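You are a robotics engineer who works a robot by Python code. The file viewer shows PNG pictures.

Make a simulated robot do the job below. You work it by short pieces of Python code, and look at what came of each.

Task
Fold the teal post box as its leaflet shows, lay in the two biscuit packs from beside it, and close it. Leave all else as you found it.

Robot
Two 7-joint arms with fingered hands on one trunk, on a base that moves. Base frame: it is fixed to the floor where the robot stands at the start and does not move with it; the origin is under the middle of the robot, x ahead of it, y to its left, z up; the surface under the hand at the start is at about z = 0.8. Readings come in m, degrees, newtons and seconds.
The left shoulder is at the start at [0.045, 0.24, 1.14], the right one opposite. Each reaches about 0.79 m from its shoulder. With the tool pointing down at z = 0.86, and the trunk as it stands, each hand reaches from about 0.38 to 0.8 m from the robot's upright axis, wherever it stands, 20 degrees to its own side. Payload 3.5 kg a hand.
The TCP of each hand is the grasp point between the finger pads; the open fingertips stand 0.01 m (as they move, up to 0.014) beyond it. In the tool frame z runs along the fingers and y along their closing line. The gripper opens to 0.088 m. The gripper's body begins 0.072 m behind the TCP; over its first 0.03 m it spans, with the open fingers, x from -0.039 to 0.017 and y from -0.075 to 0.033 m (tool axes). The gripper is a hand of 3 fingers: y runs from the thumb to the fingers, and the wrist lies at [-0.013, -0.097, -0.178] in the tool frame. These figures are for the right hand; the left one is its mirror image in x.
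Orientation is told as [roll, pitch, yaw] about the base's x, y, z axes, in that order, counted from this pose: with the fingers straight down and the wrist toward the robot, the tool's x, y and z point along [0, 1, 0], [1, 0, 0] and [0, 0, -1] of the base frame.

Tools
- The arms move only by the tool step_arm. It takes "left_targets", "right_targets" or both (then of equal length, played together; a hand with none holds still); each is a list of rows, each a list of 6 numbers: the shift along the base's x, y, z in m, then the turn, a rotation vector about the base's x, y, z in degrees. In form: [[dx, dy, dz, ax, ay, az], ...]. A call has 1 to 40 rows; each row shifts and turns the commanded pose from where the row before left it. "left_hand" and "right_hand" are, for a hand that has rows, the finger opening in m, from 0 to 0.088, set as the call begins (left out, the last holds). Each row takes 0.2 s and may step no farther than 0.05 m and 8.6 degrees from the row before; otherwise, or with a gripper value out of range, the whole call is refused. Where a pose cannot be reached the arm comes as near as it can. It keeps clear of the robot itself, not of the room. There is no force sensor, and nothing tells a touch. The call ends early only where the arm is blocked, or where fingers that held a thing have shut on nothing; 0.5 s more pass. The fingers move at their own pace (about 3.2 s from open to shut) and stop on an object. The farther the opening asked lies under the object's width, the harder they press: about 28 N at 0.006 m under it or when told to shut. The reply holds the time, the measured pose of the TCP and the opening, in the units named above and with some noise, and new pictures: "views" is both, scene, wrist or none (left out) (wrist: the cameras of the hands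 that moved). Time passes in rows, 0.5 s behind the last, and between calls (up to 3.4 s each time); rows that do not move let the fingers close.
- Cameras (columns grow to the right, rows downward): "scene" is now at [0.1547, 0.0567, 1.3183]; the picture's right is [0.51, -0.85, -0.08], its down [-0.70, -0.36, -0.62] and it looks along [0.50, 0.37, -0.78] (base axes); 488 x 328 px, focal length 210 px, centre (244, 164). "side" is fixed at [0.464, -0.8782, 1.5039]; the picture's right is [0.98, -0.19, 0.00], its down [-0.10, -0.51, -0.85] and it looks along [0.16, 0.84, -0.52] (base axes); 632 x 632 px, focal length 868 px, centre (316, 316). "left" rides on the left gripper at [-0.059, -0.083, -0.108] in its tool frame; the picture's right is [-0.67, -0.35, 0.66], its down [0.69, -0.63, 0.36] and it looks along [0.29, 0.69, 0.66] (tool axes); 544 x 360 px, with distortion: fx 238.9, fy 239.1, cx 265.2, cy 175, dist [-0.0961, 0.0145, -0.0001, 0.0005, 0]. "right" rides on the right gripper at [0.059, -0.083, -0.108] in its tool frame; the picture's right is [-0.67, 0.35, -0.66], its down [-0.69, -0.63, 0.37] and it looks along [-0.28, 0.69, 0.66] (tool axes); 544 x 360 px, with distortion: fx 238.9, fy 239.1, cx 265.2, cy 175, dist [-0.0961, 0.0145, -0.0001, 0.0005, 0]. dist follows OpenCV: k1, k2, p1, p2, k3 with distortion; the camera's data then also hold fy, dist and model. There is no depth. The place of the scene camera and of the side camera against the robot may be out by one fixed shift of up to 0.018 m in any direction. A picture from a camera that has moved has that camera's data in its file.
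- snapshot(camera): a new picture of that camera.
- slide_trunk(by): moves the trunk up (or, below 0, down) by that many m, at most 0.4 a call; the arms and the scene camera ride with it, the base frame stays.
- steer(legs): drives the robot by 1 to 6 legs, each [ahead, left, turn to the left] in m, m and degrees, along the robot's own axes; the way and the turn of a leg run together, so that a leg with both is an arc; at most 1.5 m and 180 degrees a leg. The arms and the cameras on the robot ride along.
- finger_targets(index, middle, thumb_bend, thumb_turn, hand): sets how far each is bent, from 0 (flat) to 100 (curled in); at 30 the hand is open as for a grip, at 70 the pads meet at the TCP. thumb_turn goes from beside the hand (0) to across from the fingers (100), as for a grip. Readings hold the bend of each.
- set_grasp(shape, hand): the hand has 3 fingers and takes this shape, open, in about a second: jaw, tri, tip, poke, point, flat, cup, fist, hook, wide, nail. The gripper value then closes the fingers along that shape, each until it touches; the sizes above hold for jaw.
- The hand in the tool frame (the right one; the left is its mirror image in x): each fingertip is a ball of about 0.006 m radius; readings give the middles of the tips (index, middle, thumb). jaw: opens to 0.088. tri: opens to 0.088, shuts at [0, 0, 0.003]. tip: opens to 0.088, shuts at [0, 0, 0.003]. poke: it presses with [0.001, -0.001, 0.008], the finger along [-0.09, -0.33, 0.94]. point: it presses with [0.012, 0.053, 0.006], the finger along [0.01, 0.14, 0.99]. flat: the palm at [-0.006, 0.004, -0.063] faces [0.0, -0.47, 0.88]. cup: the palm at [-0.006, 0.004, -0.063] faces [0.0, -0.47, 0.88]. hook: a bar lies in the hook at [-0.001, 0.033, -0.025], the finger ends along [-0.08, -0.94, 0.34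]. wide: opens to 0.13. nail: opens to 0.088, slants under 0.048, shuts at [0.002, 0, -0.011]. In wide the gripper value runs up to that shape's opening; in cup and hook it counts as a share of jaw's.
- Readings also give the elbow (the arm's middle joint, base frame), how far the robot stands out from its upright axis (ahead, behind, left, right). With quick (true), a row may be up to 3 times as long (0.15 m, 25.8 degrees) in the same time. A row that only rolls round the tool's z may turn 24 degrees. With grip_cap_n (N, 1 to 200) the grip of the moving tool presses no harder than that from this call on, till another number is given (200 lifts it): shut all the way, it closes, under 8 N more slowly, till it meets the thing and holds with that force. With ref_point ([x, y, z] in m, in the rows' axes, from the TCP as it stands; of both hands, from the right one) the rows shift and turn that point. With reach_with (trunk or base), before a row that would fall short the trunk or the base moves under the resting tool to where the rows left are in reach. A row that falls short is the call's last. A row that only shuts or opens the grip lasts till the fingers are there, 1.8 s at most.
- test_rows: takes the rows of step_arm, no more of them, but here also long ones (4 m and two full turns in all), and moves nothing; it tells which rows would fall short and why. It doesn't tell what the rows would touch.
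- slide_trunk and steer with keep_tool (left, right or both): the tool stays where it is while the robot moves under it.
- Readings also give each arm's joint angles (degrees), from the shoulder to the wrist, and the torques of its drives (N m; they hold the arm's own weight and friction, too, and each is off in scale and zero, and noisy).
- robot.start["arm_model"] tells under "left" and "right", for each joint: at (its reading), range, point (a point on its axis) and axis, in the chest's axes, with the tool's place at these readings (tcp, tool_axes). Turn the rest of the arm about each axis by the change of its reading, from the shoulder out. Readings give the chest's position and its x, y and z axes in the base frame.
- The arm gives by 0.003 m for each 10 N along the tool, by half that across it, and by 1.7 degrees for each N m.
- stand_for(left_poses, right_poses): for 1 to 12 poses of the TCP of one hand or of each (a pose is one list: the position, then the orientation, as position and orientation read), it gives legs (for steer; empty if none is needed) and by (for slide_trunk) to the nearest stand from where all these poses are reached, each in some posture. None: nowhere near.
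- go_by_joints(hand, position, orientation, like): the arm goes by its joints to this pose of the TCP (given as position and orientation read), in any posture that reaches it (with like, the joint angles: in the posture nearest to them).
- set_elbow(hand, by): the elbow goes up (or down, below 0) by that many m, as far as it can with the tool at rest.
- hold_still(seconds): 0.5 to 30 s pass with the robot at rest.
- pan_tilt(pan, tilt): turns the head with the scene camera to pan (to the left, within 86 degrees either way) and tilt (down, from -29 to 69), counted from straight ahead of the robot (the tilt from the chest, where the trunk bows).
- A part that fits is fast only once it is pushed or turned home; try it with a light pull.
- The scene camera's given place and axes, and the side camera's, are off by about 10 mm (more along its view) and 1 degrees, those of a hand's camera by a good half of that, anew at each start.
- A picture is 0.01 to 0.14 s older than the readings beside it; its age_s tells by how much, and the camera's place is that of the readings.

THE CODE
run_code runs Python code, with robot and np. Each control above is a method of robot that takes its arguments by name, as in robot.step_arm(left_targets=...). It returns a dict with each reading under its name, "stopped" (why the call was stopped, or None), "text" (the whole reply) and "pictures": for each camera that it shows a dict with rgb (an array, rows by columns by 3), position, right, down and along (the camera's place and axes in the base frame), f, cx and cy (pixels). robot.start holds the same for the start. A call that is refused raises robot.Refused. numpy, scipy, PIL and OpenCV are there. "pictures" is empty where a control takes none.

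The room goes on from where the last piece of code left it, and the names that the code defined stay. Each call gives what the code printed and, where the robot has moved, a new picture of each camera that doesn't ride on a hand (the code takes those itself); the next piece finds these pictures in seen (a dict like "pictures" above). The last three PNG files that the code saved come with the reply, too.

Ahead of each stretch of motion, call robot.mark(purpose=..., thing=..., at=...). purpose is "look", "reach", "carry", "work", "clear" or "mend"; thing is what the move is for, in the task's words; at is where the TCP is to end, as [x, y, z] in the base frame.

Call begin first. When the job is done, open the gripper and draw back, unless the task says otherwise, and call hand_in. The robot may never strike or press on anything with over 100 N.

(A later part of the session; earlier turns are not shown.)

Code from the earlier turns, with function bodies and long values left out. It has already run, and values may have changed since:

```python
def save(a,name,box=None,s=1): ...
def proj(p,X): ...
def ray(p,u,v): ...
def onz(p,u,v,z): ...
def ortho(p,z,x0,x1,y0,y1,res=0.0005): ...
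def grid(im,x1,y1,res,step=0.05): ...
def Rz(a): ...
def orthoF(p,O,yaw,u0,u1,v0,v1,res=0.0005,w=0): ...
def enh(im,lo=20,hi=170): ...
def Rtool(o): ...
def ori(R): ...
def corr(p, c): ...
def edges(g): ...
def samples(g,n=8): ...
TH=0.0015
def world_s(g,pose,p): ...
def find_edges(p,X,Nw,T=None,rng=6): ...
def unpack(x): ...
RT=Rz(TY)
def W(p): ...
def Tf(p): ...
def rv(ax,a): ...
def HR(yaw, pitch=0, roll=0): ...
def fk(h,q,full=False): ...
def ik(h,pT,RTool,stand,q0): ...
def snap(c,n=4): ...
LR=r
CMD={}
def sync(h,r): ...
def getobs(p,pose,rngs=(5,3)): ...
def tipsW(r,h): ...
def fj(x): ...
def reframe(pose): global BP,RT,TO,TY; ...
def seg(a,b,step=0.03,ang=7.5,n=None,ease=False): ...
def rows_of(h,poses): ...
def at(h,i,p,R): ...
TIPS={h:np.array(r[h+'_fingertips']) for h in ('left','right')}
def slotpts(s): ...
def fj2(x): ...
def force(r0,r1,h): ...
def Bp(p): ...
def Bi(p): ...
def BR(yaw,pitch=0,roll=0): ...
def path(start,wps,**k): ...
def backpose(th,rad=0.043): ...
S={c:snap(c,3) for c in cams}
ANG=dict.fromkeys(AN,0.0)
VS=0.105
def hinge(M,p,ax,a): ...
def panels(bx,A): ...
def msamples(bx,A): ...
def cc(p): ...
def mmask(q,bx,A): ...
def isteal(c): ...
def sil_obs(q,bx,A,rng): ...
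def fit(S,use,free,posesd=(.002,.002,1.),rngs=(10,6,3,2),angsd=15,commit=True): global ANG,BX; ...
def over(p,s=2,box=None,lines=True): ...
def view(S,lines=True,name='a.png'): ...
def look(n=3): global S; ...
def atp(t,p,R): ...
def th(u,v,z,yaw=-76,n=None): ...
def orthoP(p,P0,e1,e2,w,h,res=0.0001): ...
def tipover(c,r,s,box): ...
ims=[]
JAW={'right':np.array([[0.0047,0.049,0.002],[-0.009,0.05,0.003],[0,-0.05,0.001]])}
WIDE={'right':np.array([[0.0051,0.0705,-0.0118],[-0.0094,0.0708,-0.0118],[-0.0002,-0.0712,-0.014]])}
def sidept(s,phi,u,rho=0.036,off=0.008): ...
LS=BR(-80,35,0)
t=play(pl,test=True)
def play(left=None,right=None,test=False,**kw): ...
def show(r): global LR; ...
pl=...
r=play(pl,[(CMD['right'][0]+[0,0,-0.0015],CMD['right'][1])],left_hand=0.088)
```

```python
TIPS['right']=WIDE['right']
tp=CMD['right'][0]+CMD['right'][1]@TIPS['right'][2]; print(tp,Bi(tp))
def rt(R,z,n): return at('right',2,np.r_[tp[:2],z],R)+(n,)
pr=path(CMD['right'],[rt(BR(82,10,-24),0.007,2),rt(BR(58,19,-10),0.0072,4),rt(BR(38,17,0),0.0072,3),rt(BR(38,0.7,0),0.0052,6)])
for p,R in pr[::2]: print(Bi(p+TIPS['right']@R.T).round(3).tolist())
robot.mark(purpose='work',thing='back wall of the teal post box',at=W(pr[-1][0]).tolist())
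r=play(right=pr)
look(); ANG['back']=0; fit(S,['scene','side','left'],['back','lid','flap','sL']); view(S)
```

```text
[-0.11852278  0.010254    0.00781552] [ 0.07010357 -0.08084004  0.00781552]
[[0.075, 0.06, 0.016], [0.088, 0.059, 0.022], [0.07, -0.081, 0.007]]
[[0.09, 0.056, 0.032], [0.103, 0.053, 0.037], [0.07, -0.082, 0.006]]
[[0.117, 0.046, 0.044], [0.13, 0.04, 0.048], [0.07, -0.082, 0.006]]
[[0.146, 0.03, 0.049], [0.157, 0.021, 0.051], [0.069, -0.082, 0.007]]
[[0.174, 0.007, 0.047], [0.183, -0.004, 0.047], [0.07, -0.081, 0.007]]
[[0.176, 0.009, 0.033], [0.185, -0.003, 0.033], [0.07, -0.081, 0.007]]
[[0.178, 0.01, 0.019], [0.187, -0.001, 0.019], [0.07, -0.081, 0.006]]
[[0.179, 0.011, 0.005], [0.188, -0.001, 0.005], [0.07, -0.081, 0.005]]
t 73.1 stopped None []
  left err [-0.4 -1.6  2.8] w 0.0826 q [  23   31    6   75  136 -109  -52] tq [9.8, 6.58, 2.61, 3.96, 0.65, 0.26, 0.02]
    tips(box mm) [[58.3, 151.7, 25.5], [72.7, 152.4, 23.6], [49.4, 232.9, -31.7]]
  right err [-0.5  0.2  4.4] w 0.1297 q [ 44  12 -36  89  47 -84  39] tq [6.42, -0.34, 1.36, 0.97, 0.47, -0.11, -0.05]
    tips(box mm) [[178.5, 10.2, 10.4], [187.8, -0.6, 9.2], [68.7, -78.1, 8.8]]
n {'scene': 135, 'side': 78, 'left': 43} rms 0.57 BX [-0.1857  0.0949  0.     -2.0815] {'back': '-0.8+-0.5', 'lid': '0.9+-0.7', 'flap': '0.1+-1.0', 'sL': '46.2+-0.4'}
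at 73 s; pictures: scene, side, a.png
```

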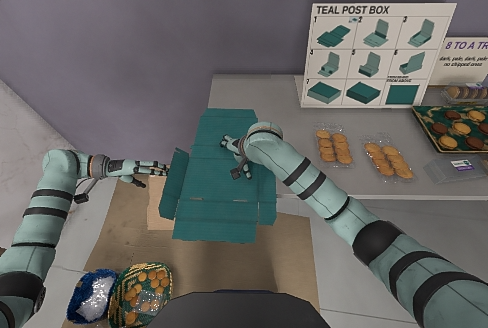

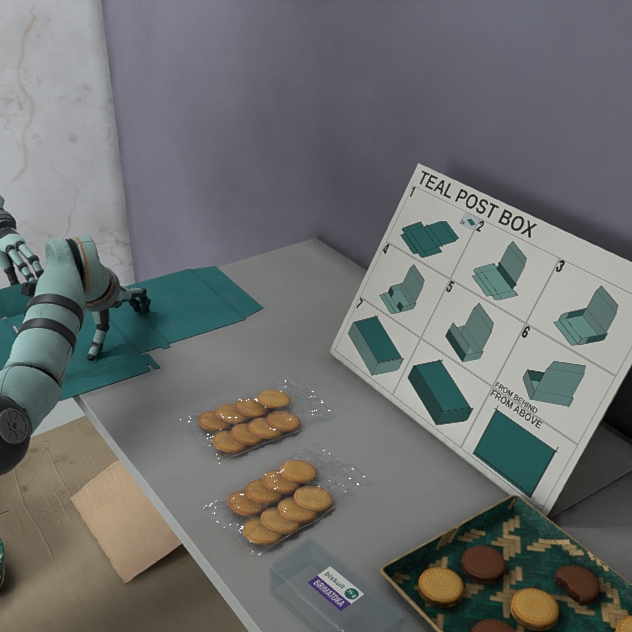

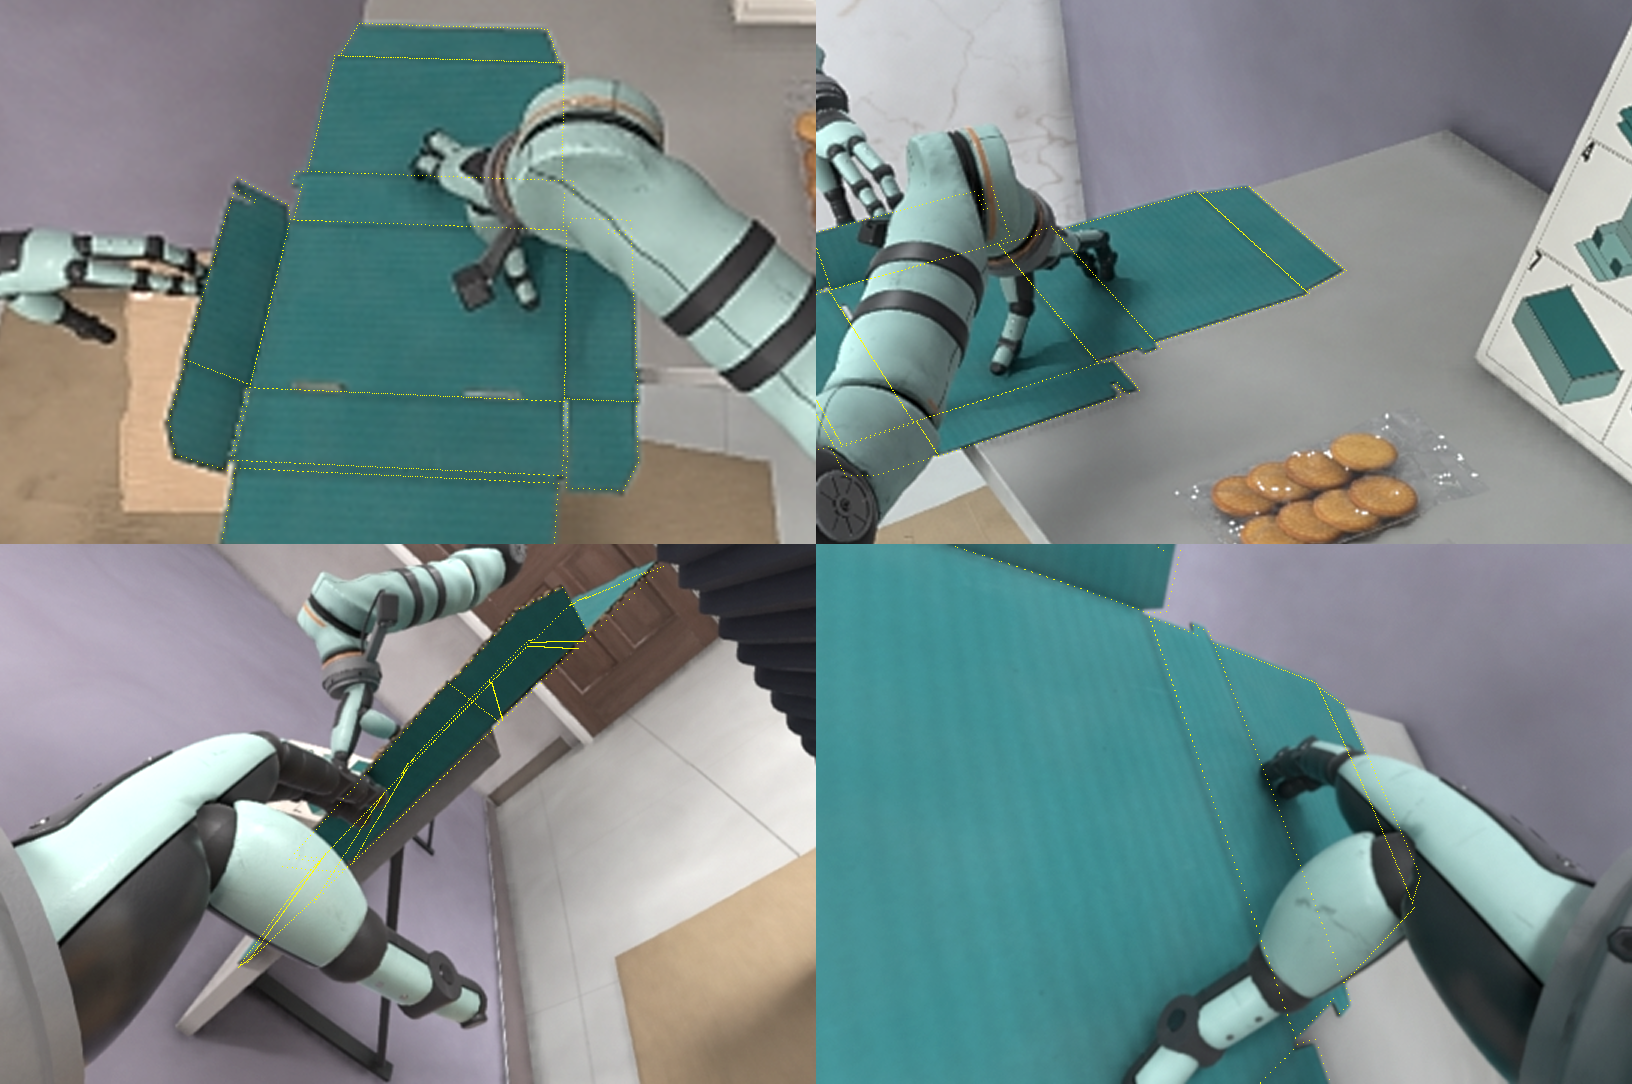

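```python
CMD['left']=(CMD['left'][0]+[0.0005,-0.002,0.001],CMD['left'][1])
LS=BR(-84,35,0)
def lsp(phi,**k): return at('left',0,Bp(sidept(1,phi,0.06,**k)),LS)
pl=seg(CMD['left'],lsp(36),n=2)+[lsp(p) for p in np.arange(48,133,12)]
robot.mark(purpose='work',thing='left side wall of the teal post box',at=W(pl[-1][0]).tolist())
r=play(pl)
look(); ANG['back']=0; ANG['lid']=0; ANG['sL']=130; fit(S,['scene','side','left','right'],['sL','eL'],rngs=(14,10,6,3,2)); view(S,name='b.png')
r=play([lsp(p) for p in (115,98,82,66,52)])
look(); ANG['sL']=68; fit(S,['scene','side','left','right'],['sL','eL'],rngs=(20,14,10,6,3,2)); view(S)
```

```text
t 75.6 stopped None []
  left err [-0.6  0.7  1.3] w 0.0825 q [  25   27    1   80  131 -106  -49] tq [9.57, 4.58, 2.31, 4.21, 0.62, 0.25, 0.01]
    tips(box mm) [[59.1, 87.2, 35.1], [73.1, 88.8, 32.8], [55.7, 168.5, -22.5]]
  right err [0.  0.3 4.6] w 0.13 q [ 44  12 -36  89  46 -84  39] tq [5.76, -0.39, 1.08, 0.52, 0.73, -0.38, 0.0]
    tips(box mm) [[178.7, 9.3, 11.2], [187.6, 0.1, 10.5], [68.9, -80.0, 8.2]]
n {'scene': 153, 'side': 77, 'left': 49, 'right': 45} rms 0.64 BX [-0.1868  0.0945  0.     -1.9787] {'sL': '131.8+-0.3', 'eL': '0.1+-0.6'}
t 77.0 stopped None []
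  left err [-0.6 -0.5  2.5] w 0.0801 q [  25   31    3   73  137 -110  -52] tq [9.24, 7.15, 2.67, 4.21, 0.57, 0.4, 0.13]
    tips(box mm) [[59.4, 133.5, 27.0], [73.3, 132.3, 27.7], [55.9, 213.9, -30.0]]
  right err [0.  0.3 4.8] w 0.1296 q [ 44  12 -36  89  46 -84  39] tq [4.85, -0.17, -0.09, -0.48, 0.92, -0.59, 0.0]
    tips(box mm) [[179.8, 9.4, 11.3], [189.0, -0.4, 9.1], [69.8, -79.6, 8.5]]
n {'scene': 132, 'side': 79, 'left': 53, 'right': 47} rms 0.58 BX [-0.1875  0.0946  0.     -1.9115] {'sL': '65.3+-0.5', 'eL': '-1.6+-0.5'}
at 84 s; pictures: scene, side, b.png, a.png
```

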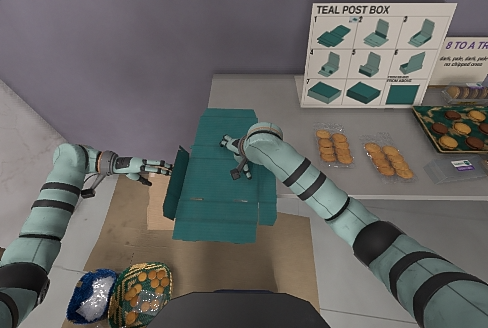

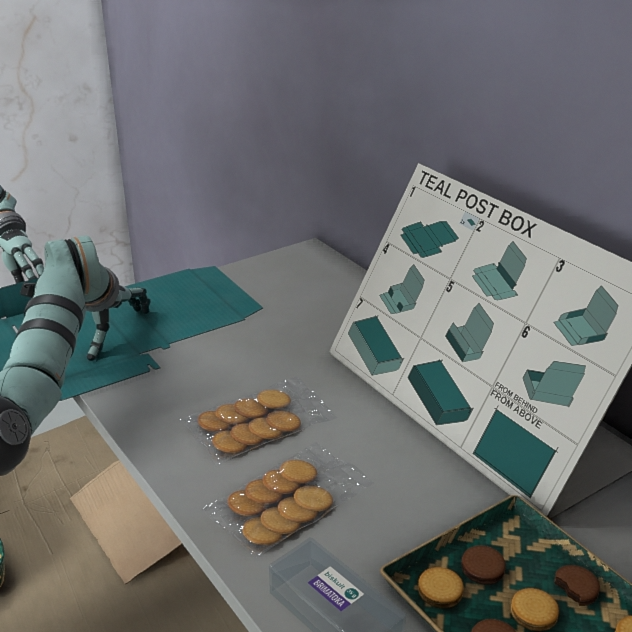

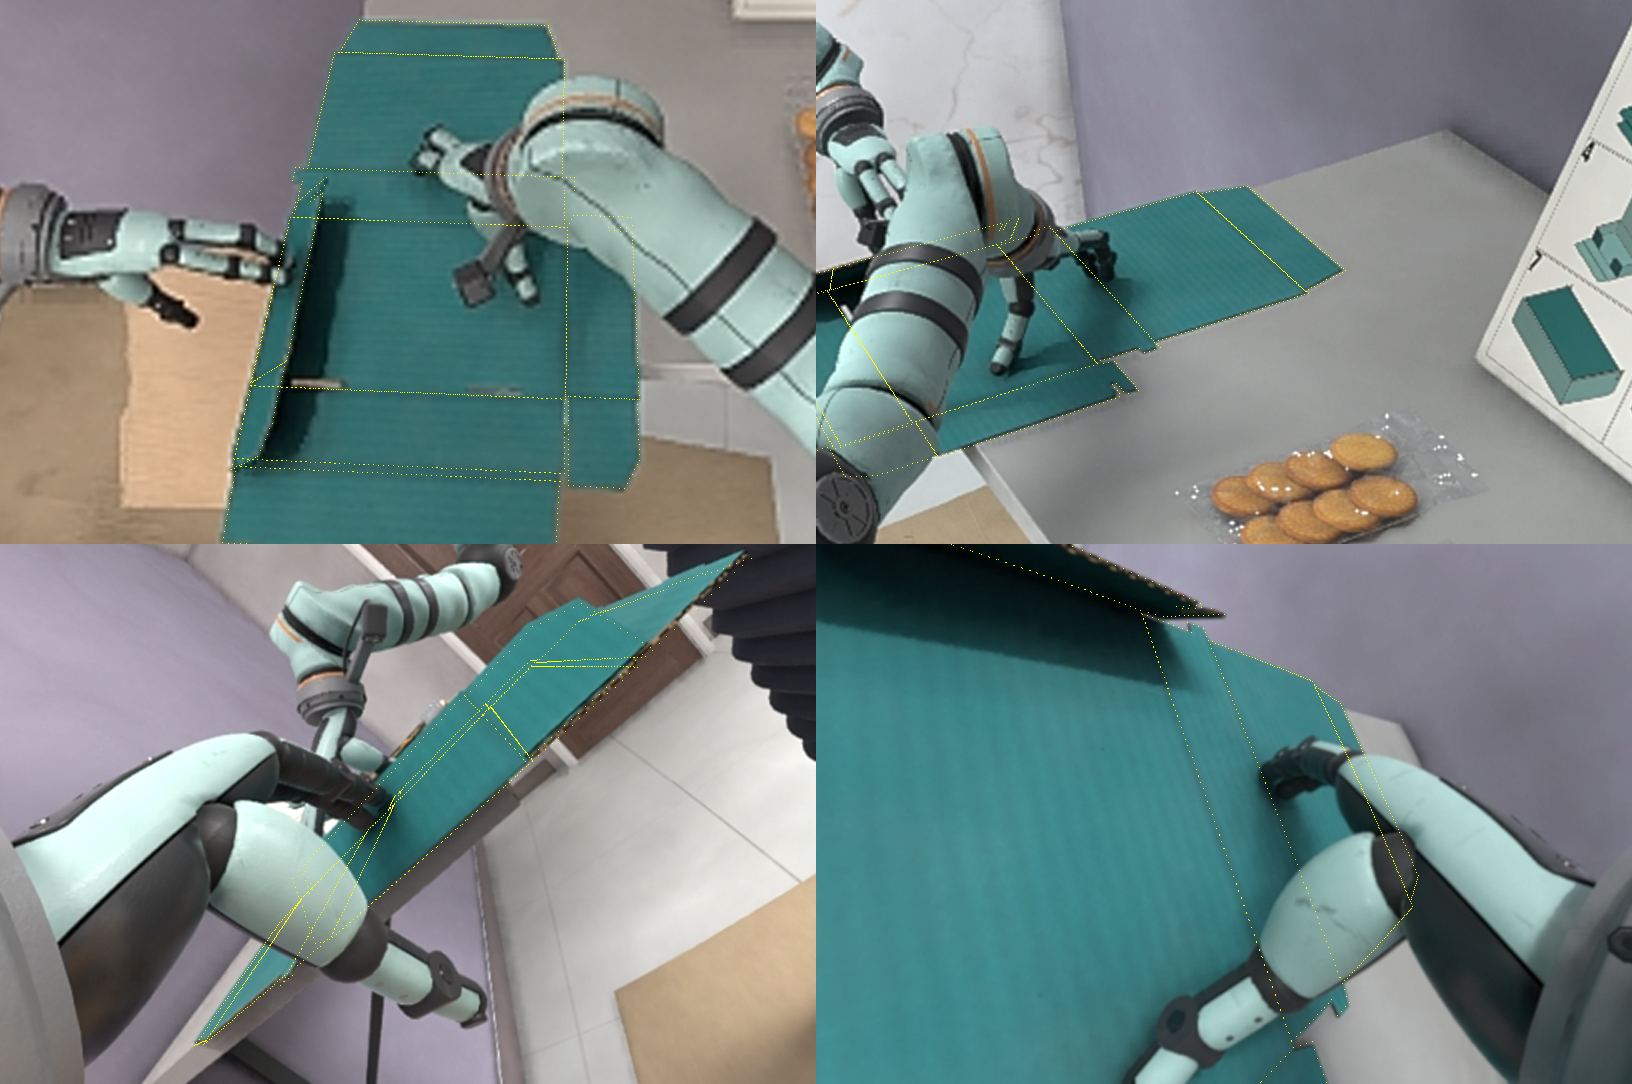

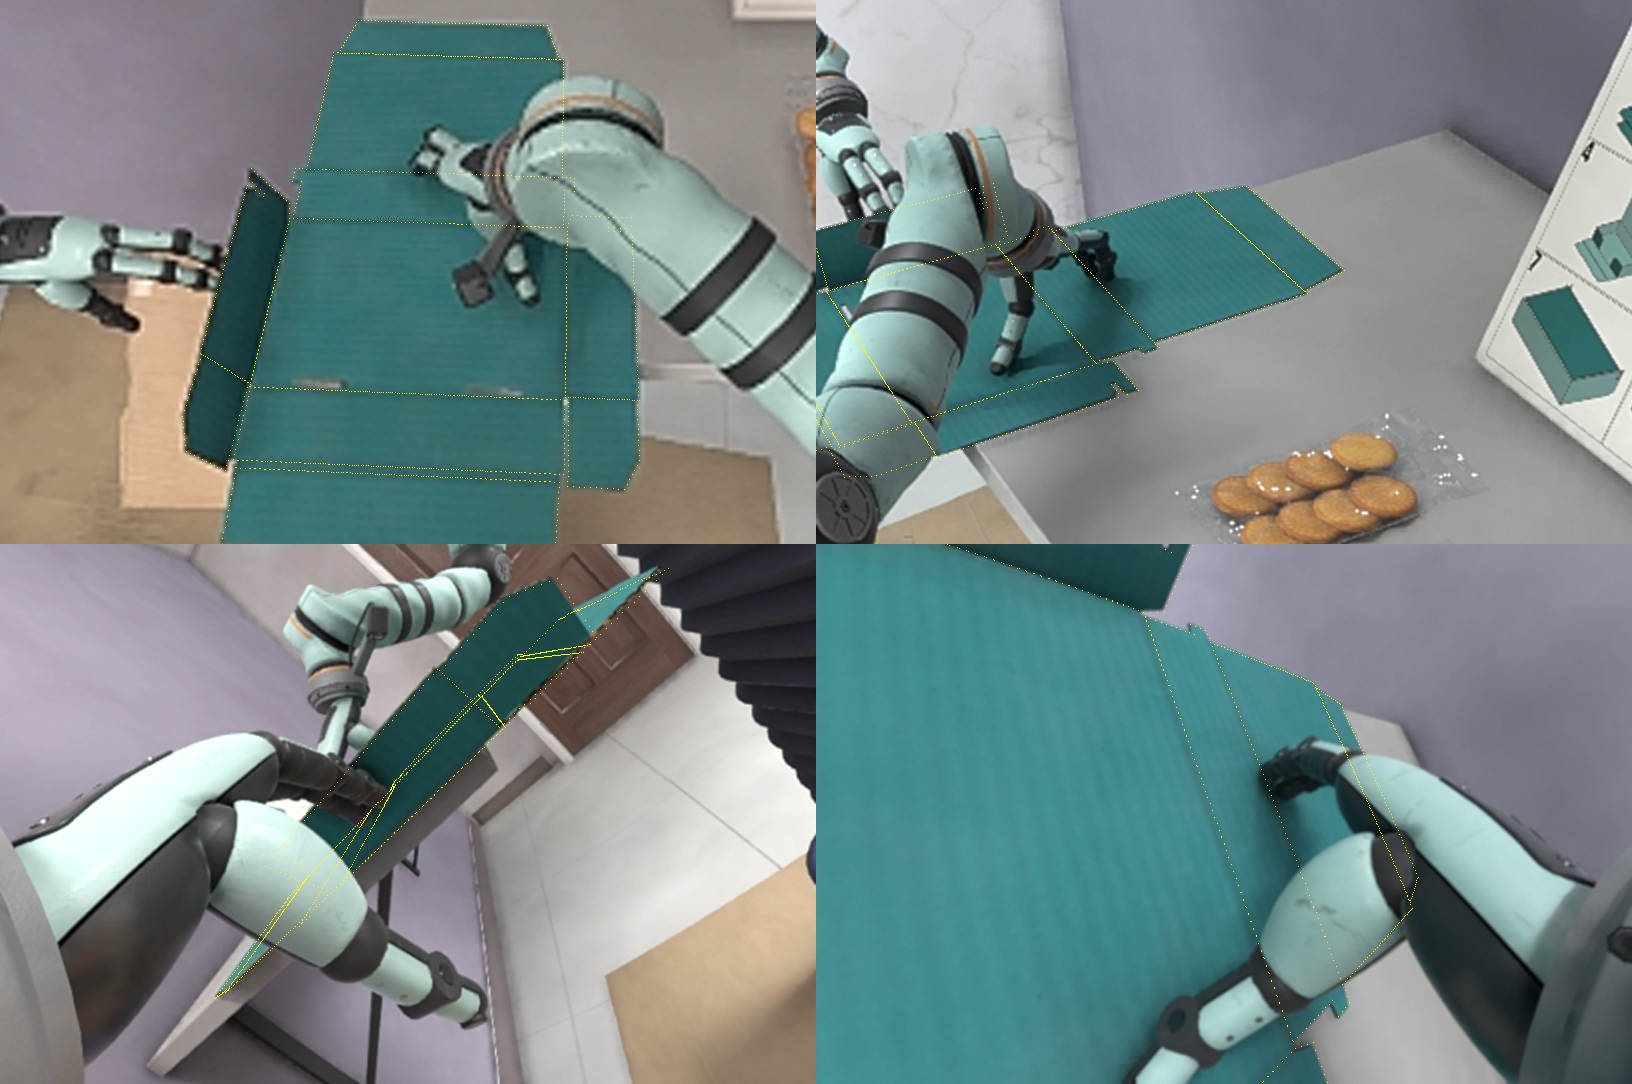

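```python
pl=[lsp(p) for p in (68,86,104,122,138,152,163,170)]
robot.mark(purpose='work',thing='left side wall of the teal post box',at=W(pl[-1][0]).tolist())
r=play(pl,[(CMD['right'][0]+[0,0,0.001],CMD['right'][1])])
look(); ANG['sL']=169; ANG['eL']=0; fit(S,['scene','side','left','right'],['sL','eL'],rngs=(14,10,6,3,2)); view(S)
```

```text
t 86.7 stopped None []
  left err [-0.5  4.   7.4] w 0.0801 q [  24   24    2   78  130 -105  -52] tq [6.52, 0.79, -2.43, 1.55, -2.25, -0.77, -0.07]
    tips(box mm) [[59.0, 76.3, 24.0], [72.6, 72.0, 29.8], [56.3, 154.8, -35.8]]
  right err [-0.1 -0.8  3.8] w 0.1296 q [ 44  12 -36  89  46 -83  39] tq [5.76, -1.63, -0.42, 1.64, 1.76, -0.02, 0.05]
    tips(box mm) [[180.5, 7.8, 11.6], [189.1, -5.4, 9.2], [71.8, -82.3, 8.6]]
n {'scene': 145, 'side': 80, 'left': 24, 'right': 41} rms 0.88 BX [-0.1856  0.0751  0.      1.0912] {'sL': '154.4+-3.8', 'eL': '-2.6+-1.7'}
at 93 s; pictures: scene, side, a.png
```

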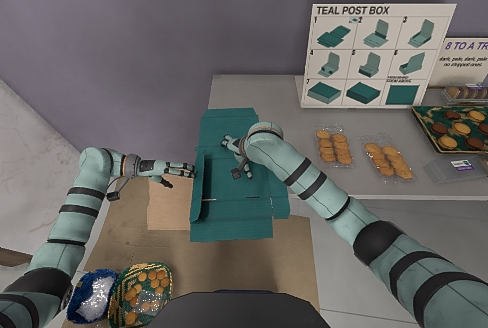

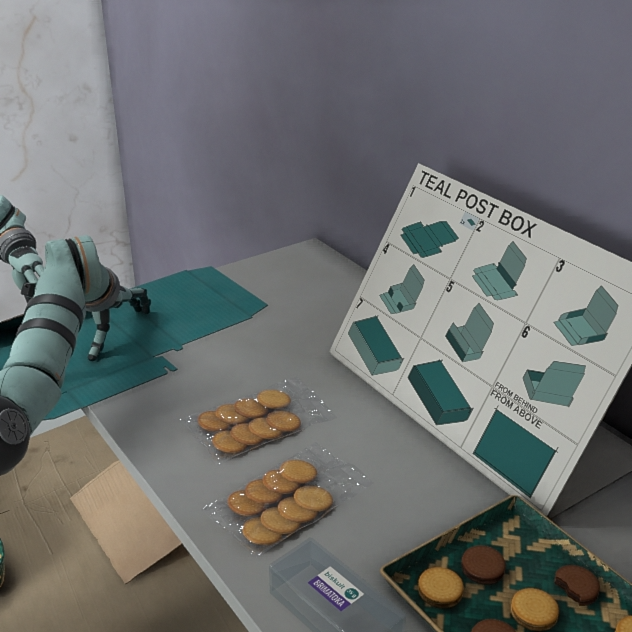

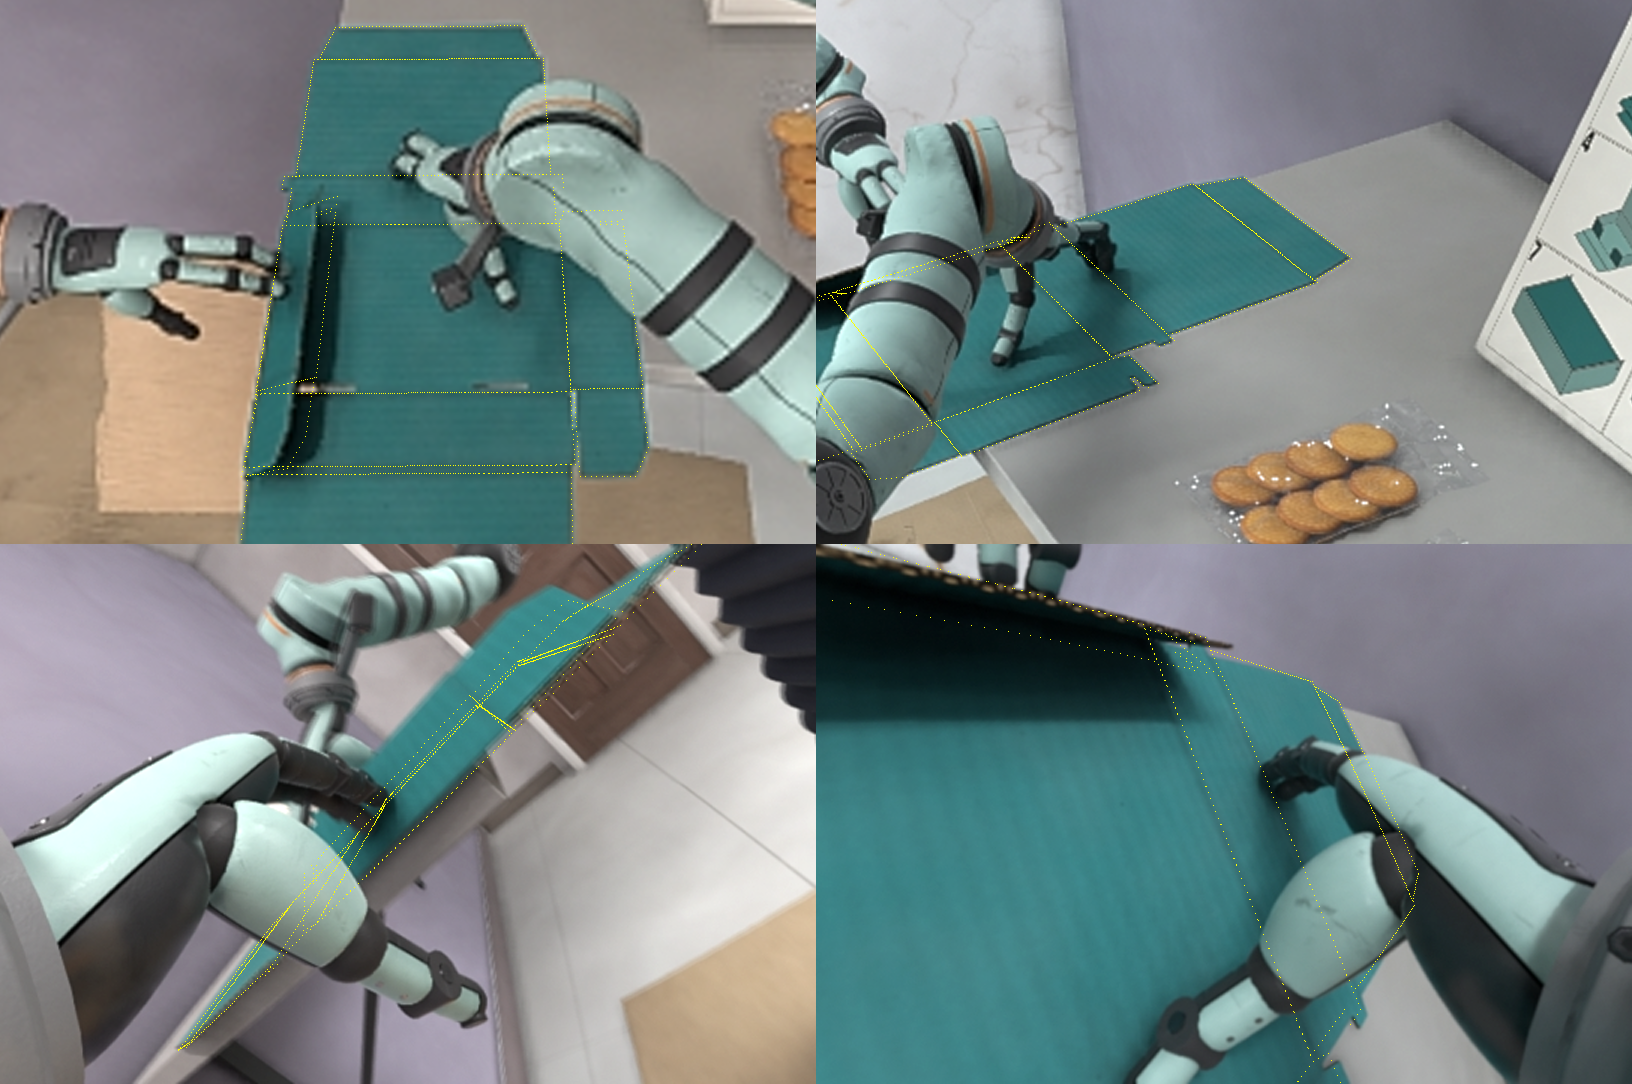

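```python
ANG['sL']=137; ANG['eL']=0; fit(S,['scene','side','left','right'],['sL'],rngs=(10,6,3,2))
robot.mark(purpose='clear',thing='left side wall of the teal post box',at=W(lsp(40)[0]).tolist())
pl=seg(CMD['left'],lsp(115,rho=0.03),n=2)+[lsp(p,rho=0.034) for p in (98,80,62,48,38)]
r=play(pl)
look(); ANG['sL']=67; fit(S,['scene','side','left','right'],['sL','eL','front'],rngs=(14,10,6,3,2)); view(S)
```

```text
n {'scene': 148, 'side': 79, 'left': 37, 'right': 40} rms 0.68 BX [-0.1848  0.0735  0.      1.1369] {'sL': '134.5+-0.4'}
t 95.9 stopped None []
  left err [-0.3  0.3  0.9] w 0.0799 q [  24   29    3   74  135 -109  -53] tq [9.67, 6.0, 2.67, 4.22, 0.52, 0.39, 0.14]
    tips(box mm) [[59.7, 137.5, 16.4], [73.8, 136.0, 14.9], [60.7, 218.2, -40.3]]
  right err [-0.1 -0.8  3.5] w 0.1296 q [ 44  12 -36  89  46 -84  39] tq [7.58, -1.01, 0.94, 1.56, 0.75, -0.09, -0.04]
    tips(box mm) [[178.5, 19.5, 10.8], [186.8, 8.5, 8.6], [63.8, -63.8, 8.4]]
n {'scene': 129, 'side': 83, 'left': 49, 'right': 51} rms 0.66 BX [-0.1849  0.0637  0.      3.6825] {'sL': '78.3+-0.4', 'eL': '0.6+-0.7', 'front': '0.2+-0.2'}
at 102 s; pictures: scene, side, a.png
```

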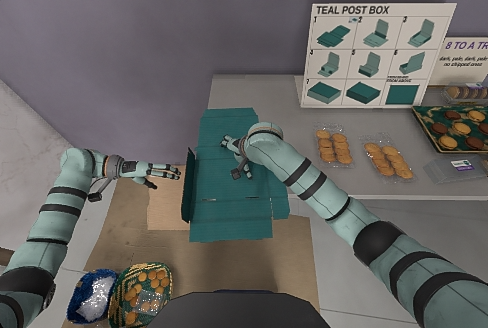

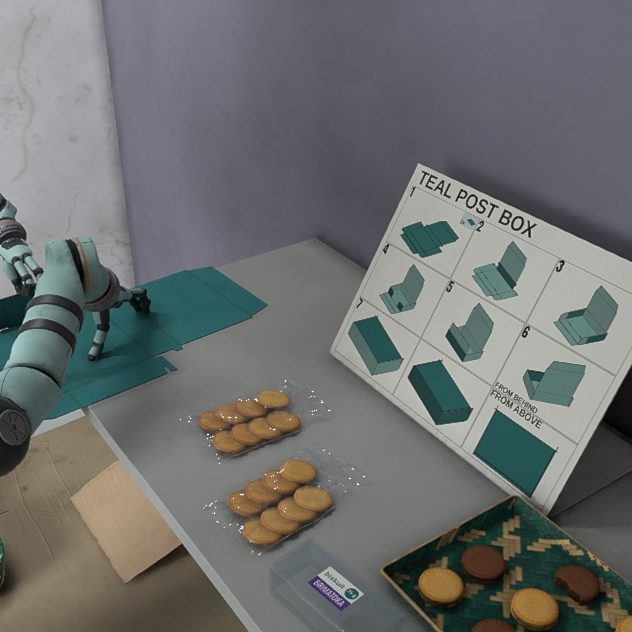

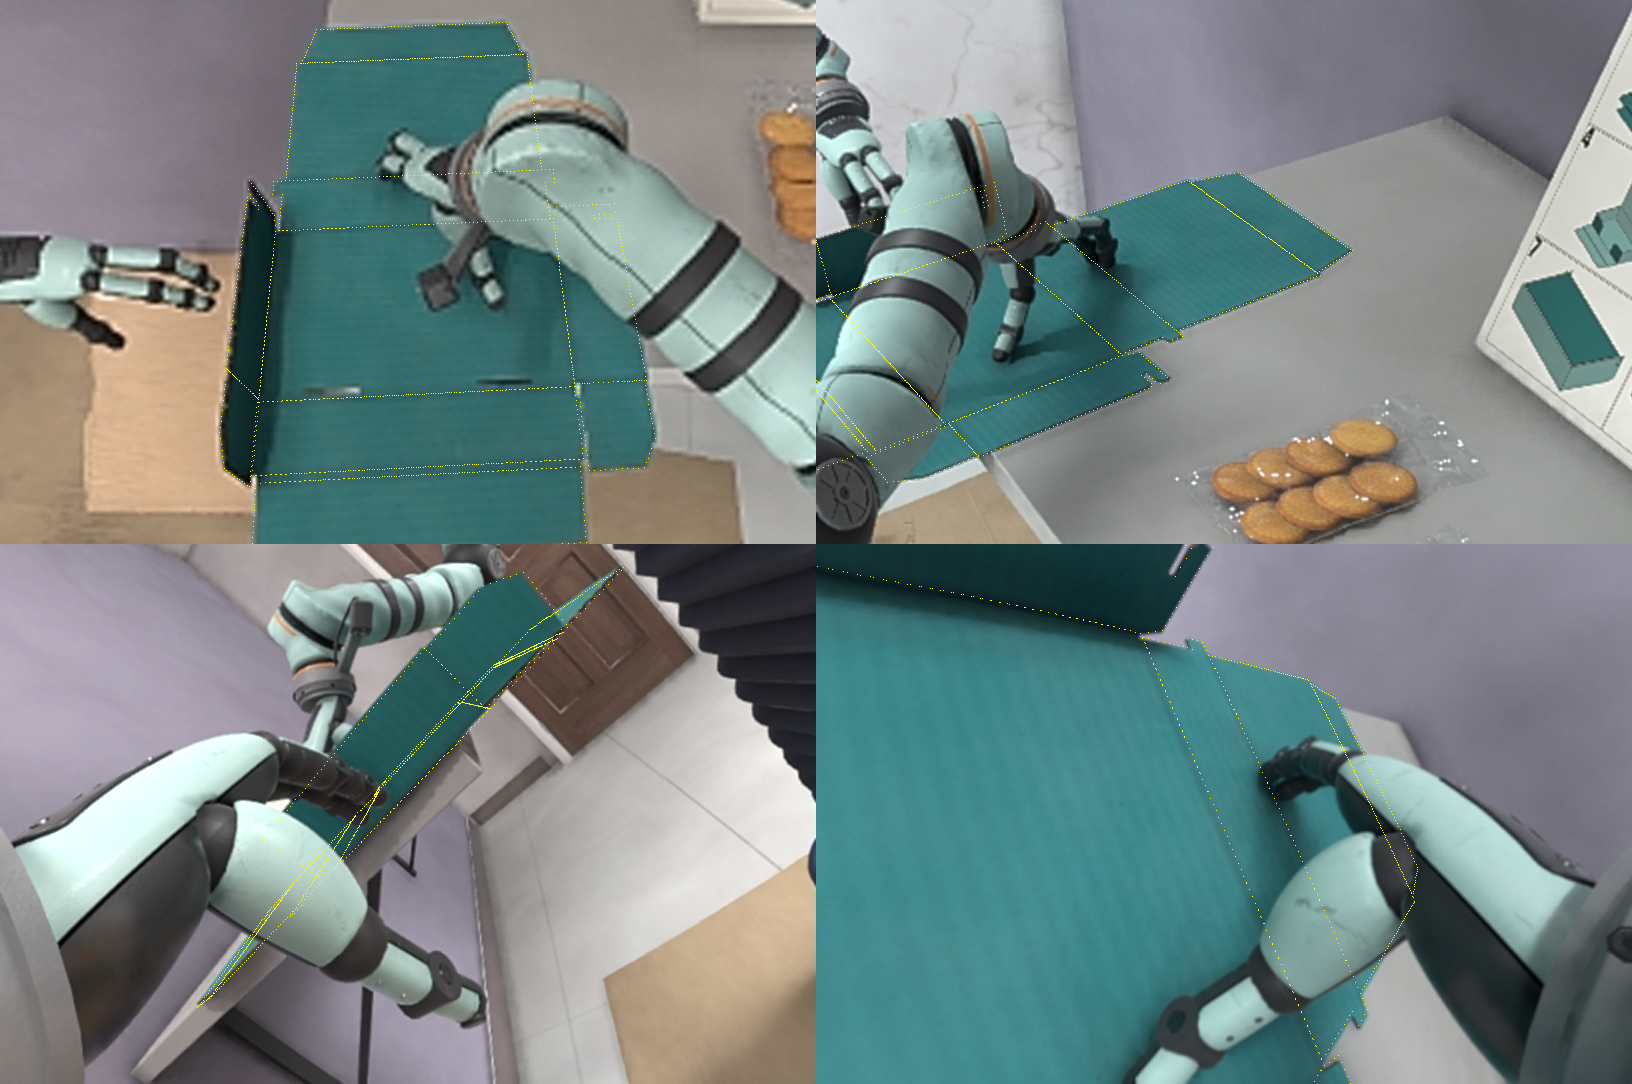

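```python
r=robot.set_grasp(shape='wide',hand='left'); show(r); TIPS['left']=WIDE['left']
tp=CMD['right'][0]+CMD['right'][1]@TIPS['right'][2]
RS=BR(62,42,0)
pr=path(CMD['right'],[at('right',2,tp+[0,0,0.002],HR(36,19,0))+(4,),at('right',2,tp+[-0.015,-0.02,0.035],HR(40,22,0))+(2,),
   at('right',1,Bp([0.03,-0.16,0.085]),BR(56,26,0))+(5,),at('right',1,Bp([-0.004,-0.178,0.05]),BR(62,34,0))+(2,),at('right',1,Bp([-0.004,-0.176,0.002]),RS)+(3,)])
pl=[CMD['left']]*2+path(CMD['left'],[at('left',0,Bp([0.075,0.135,0.09]),BR(-76,30,0))+(3,),at('left',2,Bp([0.055,0.18,0.068]),BR(-62,22,0))+(4,),at('left',2,Bp([0.066,0.085,0.07]),BR(-44,18,0))+(4,),at('left',2,Bp([0.07,0.06,0.03]),BR(-38,18,0))+(3,)])
for a,b in zip(pl,pr): print(Bi(a[0]+TIPS['left'][[0,2]]@a[1].T).round(3).tolist(),'|',Bi(b[0]+TIPS['right'][[0,2]]@b[1].T).round(3).tolist(),(b[0]+b[1]@TIPS['right'][2]).round(3))
t=play(pl,pr,test=True)
```

```text
t 105.3 stopped None []
  left err [-0.7  0.5  0.9] w 0.1277 q [  24   29    3   74  135 -109  -53] tq [9.71, 6.61, 2.91, 3.9, 0.59, 0.31, 0.03]
    tips(box mm) [[65.4, 135.5, 40.2], [79.6, 134.7, 38.1], [70.3, 249.2, -40.9]]
  right err [-0.  -0.6  3.3] w 0.1296 q [ 44  12 -36  89  46 -84  39] tq [7.21, -0.98, 1.25, 1.39, 0.85, -0.14, -0.05]
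    tips(box mm) [[179.7, 21.7, 10.6], [187.6, 10.4, 8.4], [61.8, -56.8, 8.2]]
[[0.066, 0.134, 0.039], [0.071, 0.251, -0.04]] | [[0.179, 0.022, 0.018], [0.062, -0.058, 0.007]] [-0.119  0.01   0.007]
[[0.066, 0.134, 0.039], [0.071, 0.251, -0.04]] | [[0.177, 0.021, 0.029], [0.062, -0.058, 0.007]] [-0.119  0.01   0.007]
[[0.069, 0.134, 0.056], [0.064, 0.254, -0.02]] | [[0.176, 0.02, 0.041], [0.062, -0.058, 0.008]] [-0.119  0.01   0.008]
[[0.072, 0.134, 0.073], [0.057, 0.255, 0.001]] | [[0.174, 0.019, 0.052], [0.063, -0.058, 0.008]] [-0.119  0.01   0.008]
[[0.075, 0.135, 0.09], [0.05, 0.256, 0.021]] | [[0.162, 0.013, 0.072], [0.055, -0.067, 0.025]] [-0.126  0.     0.025]
[[0.084, 0.116, 0.097], [0.051, 0.238, 0.033]] | [[0.15, 0.006, 0.092], [0.047, -0.077, 0.041]] [-0.134 -0.01   0.041]
[[0.094, 0.097, 0.105], [0.052, 0.219, 0.044]] | [[0.124, -0.025, 0.091], [0.027, -0.114, 0.038]] [-0.151 -0.048  0.038]
[[0.103, 0.079, 0.112], [0.054, 0.2, 0.056]] | [[0.098, -0.056, 0.089], [0.007, -0.151, 0.035]] [-0.168 -0.087  0.035]
[[0.112, 0.061, 0.119], [0.055, 0.18, 0.068]] | [[0.071, -0.088, 0.088], [-0.012, -0.188, 0.031]] [-0.185 -0.125  0.031]
[[0.124, 0.042, 0.117], [0.057, 0.157, 0.068]] | [[0.045, -0.12, 0.086], [-0.031, -0.225, 0.028]] [-0.201 -0.163  0.028]
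[[0.136, 0.023, 0.115], [0.06, 0.133, 0.069]] | [[0.018, -0.152, 0.085], [-0.05, -0.261, 0.025]] [-0.218 -0.2    0.025]
[[0.148, 0.005, 0.114], [0.063, 0.109, 0.069]] | [[0.0, -0.162, 0.067], [-0.059, -0.27, -0.001]] [-0.226 -0.21  -0.001]
[[0.16, -0.013, 0.112], [0.066, 0.085, 0.07]] | [[-0.017, -0.171, 0.05], [-0.068, -0.279, -0.028]] [-0.235 -0.219 -0.028]
[[0.164, -0.018, 0.098], [0.067, 0.077, 0.057]] | [[-0.017, -0.171, 0.034], [-0.066, -0.275, -0.049]] [-0.233 -0.215 -0.049]
[[0.169, -0.023, 0.085], [0.069, 0.068, 0.043]] | [[-0.017, -0.17, 0.018], [-0.064, -0.27, -0.07]] [-0.232 -0.21  -0.07 ]
[[0.173, -0.028, 0.072], [0.07, 0.06, 0.03]] | [[-0.017, -0.169, 0.002], [-0.062, -0.266, -0.091]] [-0.23  -0.206 -0.091]
16 rows: every row is in reach
at 105 s; pictures: scene, side
```

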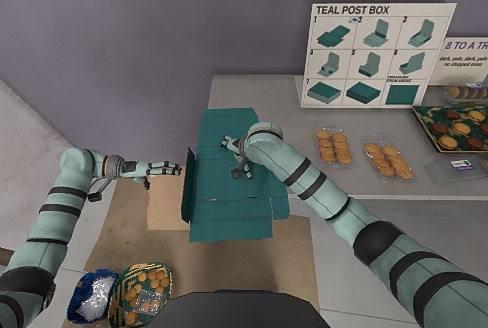

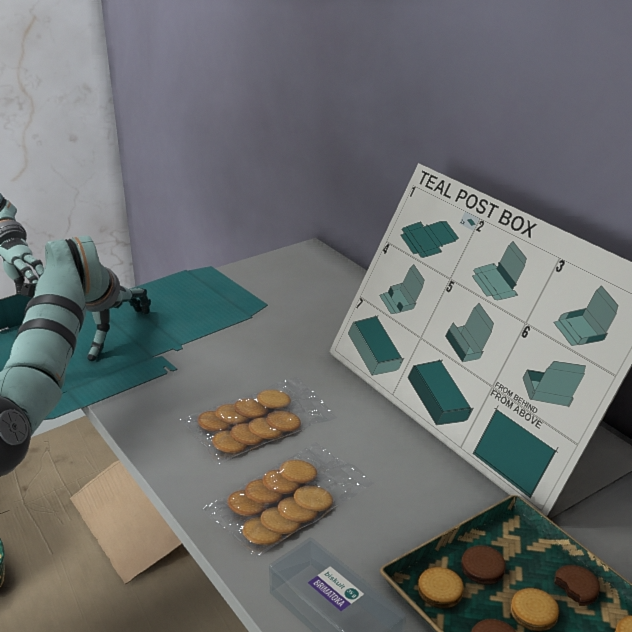

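```python
robot.mark(purpose='reach',thing='right side wall of the teal post box',at=W(pr[-1][0]).tolist())
r=play(pl,pr)
look(); ANG['back']=30; fit(S,['scene','side','left','right'],['back','lid','sL'],rngs=(20,14,10,6,3,2)); view(S)
```

```text
t 109.7 stopped None []
  left err [-0.3  0.  -0.4] w 0.1297 q [ 27  14 -19 107  43 -74  19] tq [9.65, 1.28, 2.38, 4.63, 0.12, 0.39, 0.05]
    tips(box mm) [[173.6, -28.1, 70.9], [183.2, -18.3, 69.4], [70.1, 60.1, 28.5]]
  right err [ 1.6  1.4 -1.7] w 0.1303 q [  1  41 -19  96 140 -52 -86] tq [2.88, 4.15, 5.19, 5.31, 0.55, 0.1, 0.0]
    tips(box mm) [[-14.7, -169.4, 1.1], [-2.4, -175.3, -0.3], [-61.3, -264.0, -93.6]]
n {'scene': 143, 'side': 99, 'left': 68, 'right': 80} rms 0.51 BX [-0.1839  0.067   0.      3.6079] {'back': '1.3+-0.3', 'lid': '0.6+-0.4', 'sL': '78.0+-0.5'}
at 110 s; pictures: scene, side, a.png
```

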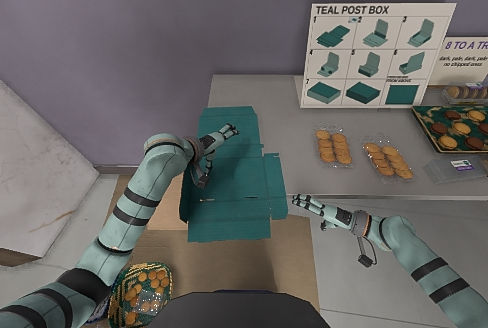

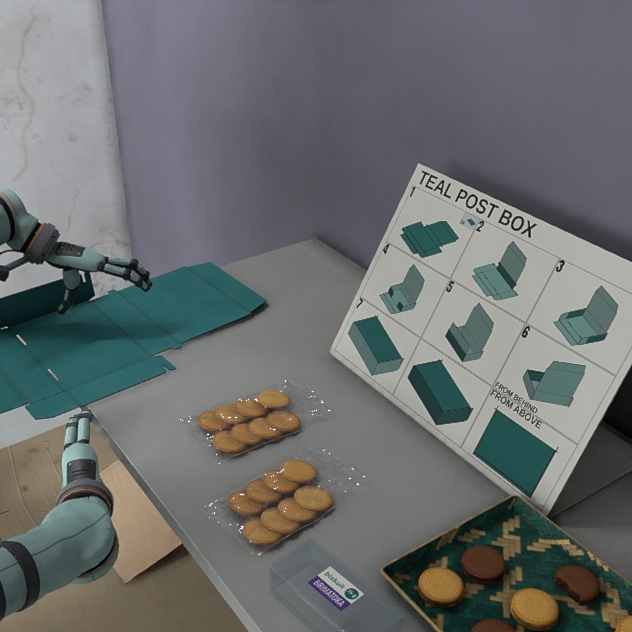

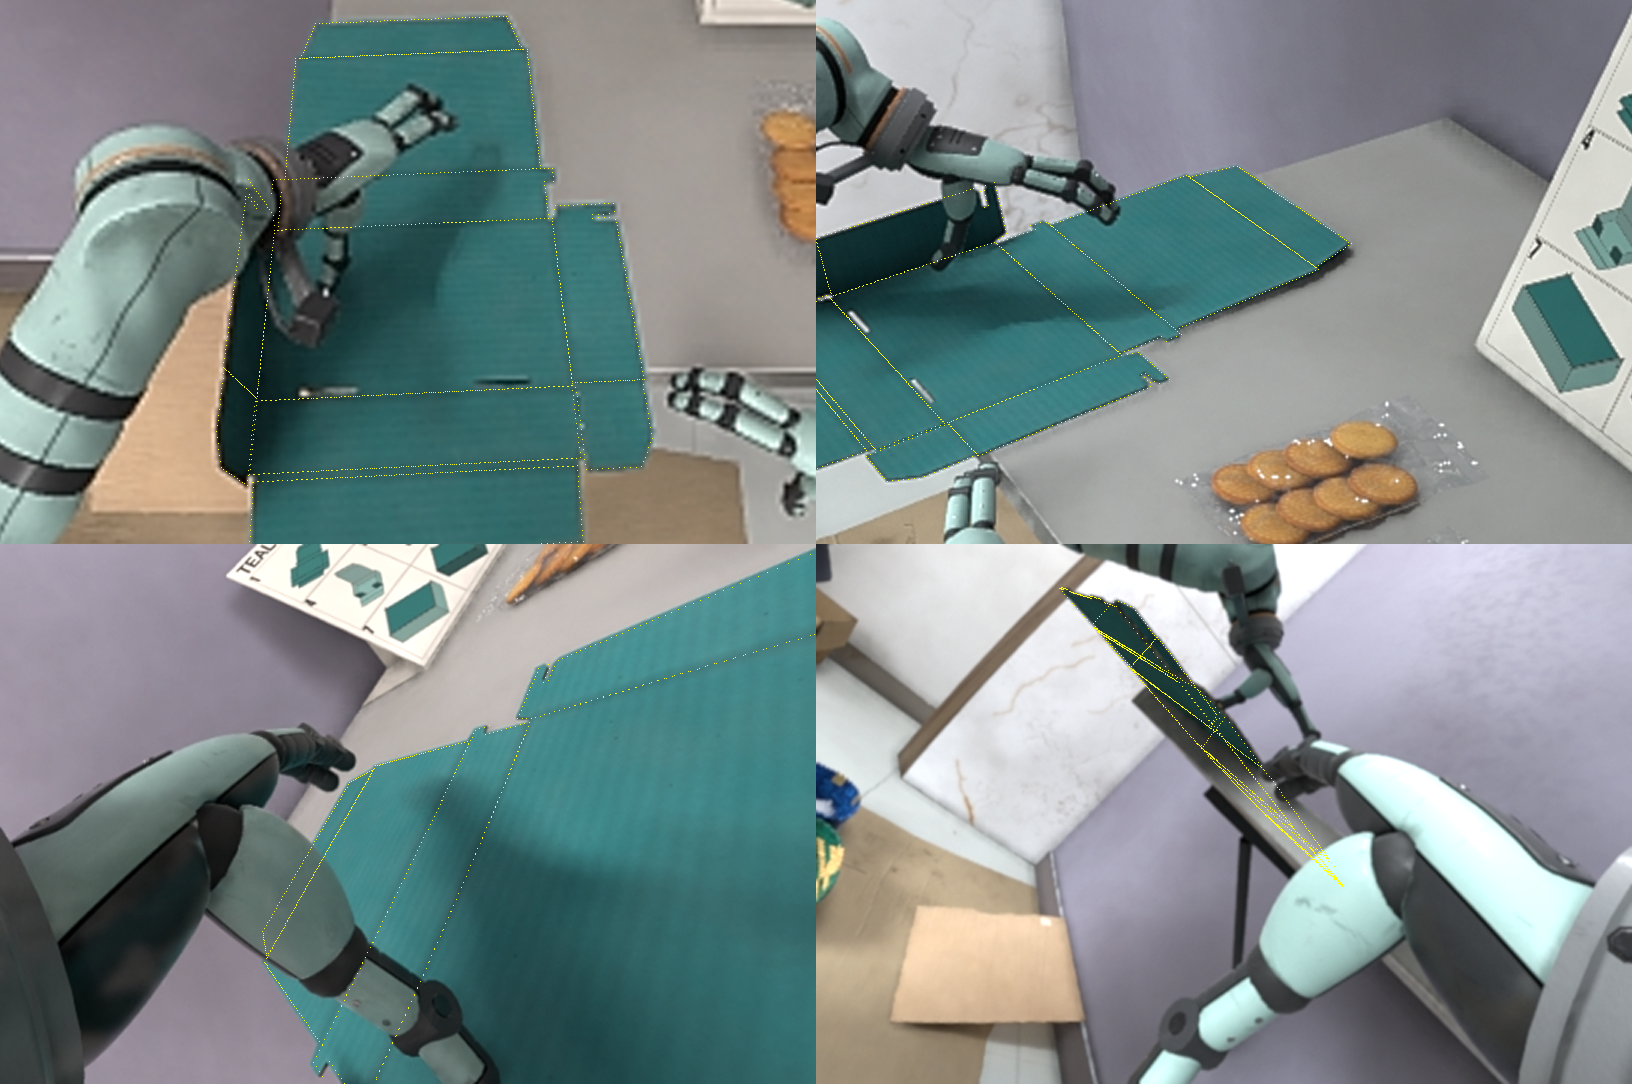

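```python
CMD['right']=(CMD['right'][0]+[0.0005,0.0005,-0.0005],CMD['right'][1])
LHOLD=BR(-40,0.7,0)
pl=seg(CMD['left'],at('left',2,Bp([0.065,0.045,0.006]),LHOLD),n=5,ease=True)
def rsp(phi):
    u=np.interp(phi,[20,75],[-0.003,0.035]); pit=np.interp(phi,[20,90],[42,30])
    return at('right',1,Bp(sidept(-1,phi,u,rho=0.037,off=0.0135 if phi>45 else np.interp(phi,[0,45],[0.008,0.0135]))),BR(np.interp(phi,[30,90],[62,70]),pit,0))
pr=[CMD['right']]+path(CMD['right'],[at('right',1,Bp([-0.004,-0.168,-0.012]),RS)+(2,),at('right',1,Bp([-0.003,-0.142,-0.022]),RS)+(3,)])
for p in (0,30,60,90,125): q=rsp(p); print(p,Bi(q[0]+TIPS['right']@q[1].T).round(3).tolist(),(q[0]+q[1]@TIPS['right'][2]).round(3),(q[0]+q[1]@[-0.013,-0.05,-0.105]).round(3))
robot.mark(purpose='reach',thing='right side wall of the teal post box',at=W(pr[-1][0]).tolist())
r=play(pl,pr)
robot.mark(purpose='work',thing='right side wall of the teal post box',at=W(rsp(125)[0]).tolist())
r=play(right=seg(CMD['right'],rsp(0),n=2)+[rsp(p) for p in np.arange(12,121,12)])
look(); ANG['back']=0; ANG['lid']=0.5; ANG['sR']=118; fit(S,['scene','side','left','right'],['sR','eR','sL'],rngs=(14,10,6,3,2)); view(S)
```

```text
0 [[-0.016, -0.135, -0.007], [-0.003, -0.142, -0.007], [-0.061, -0.232, -0.101]] [-0.231 -0.169 -0.101] [-0.238 -0.215 -0.019]
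30 [[-0.009, -0.136, 0.009], [0.004, -0.143, 0.009], [-0.056, -0.235, -0.081]] [-0.225 -0.172 -0.081] [-0.231 -0.216  0.002]
60 [[0.011, -0.13, 0.026], [0.025, -0.135, 0.026], [-0.032, -0.239, -0.054]] [-0.2   -0.173 -0.054] [-0.201 -0.211  0.033]
90 [[0.021, -0.114, 0.038], [0.035, -0.119, 0.038], [-0.016, -0.232, -0.031]] [-0.185 -0.166 -0.031] [-0.181 -0.195  0.058]
125 [[0.021, -0.09, 0.039], [0.035, -0.095, 0.039], [-0.016, -0.208, -0.03]] [-0.187 -0.142 -0.03 ] [-0.182 -0.172  0.059]
t 111.4 stopped None []
  left err [0.1 1.2 2.7] w 0.1298 q [ 36  14 -25  96  50 -88  28] tq [6.93, 0.91, 0.81, 1.7, 0.23, -0.05, 0.01]
    tips(box mm) [[170.9, -49.1, 8.2], [181.0, -38.2, 8.9], [65.4, 46.5, 8.2]]
  right err [0.8 0.6 0.6] w 0.1303 q [  2  36 -23  94 135 -49 -88] tq [3.78, 3.04, 4.85, 5.57, 0.55, 0.09, 0.01]
    tips(box mm) [[-14.5, -136.2, -20.6], [-2.3, -142.1, -22.0], [-61.1, -230.8, -115.3]]
t 114.3 stopped None []
  left err [-0.1  0.8  3.5] w 0.1298 q [ 36  14 -25  96  50 -88  28] tq [6.6, 0.45, 0.09, 1.25, 0.59, -0.32, -0.03]
    tips(box mm) [[170.7, -49.5, 9.2], [180.5, -39.5, 9.1], [64.2, 45.6, 7.7]]
  right err [1.1 0.7 0.7] w 0.1303 q [ 24  52 -39 106 116 -38 -55] tq [7.21, 3.75, 5.95, 5.1, 0.36, 0.2, -0.06]
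    tips(box mm) [[22.9, -91.6, 43.6], [35.8, -97.2, 40.4], [-15.7, -210.4, -29.4]]
n {'scene': 151, 'side': 102, 'left': 47, 'right': 88} rms 0.51 BX [-0.1834  0.066   0.      3.7278] {'sR': '117.8+-0.3', 'eR': '-1.0+-1.0', 'sL': '77.9+-0.5'}
at 114 s; pictures: scene, side, a.png
```

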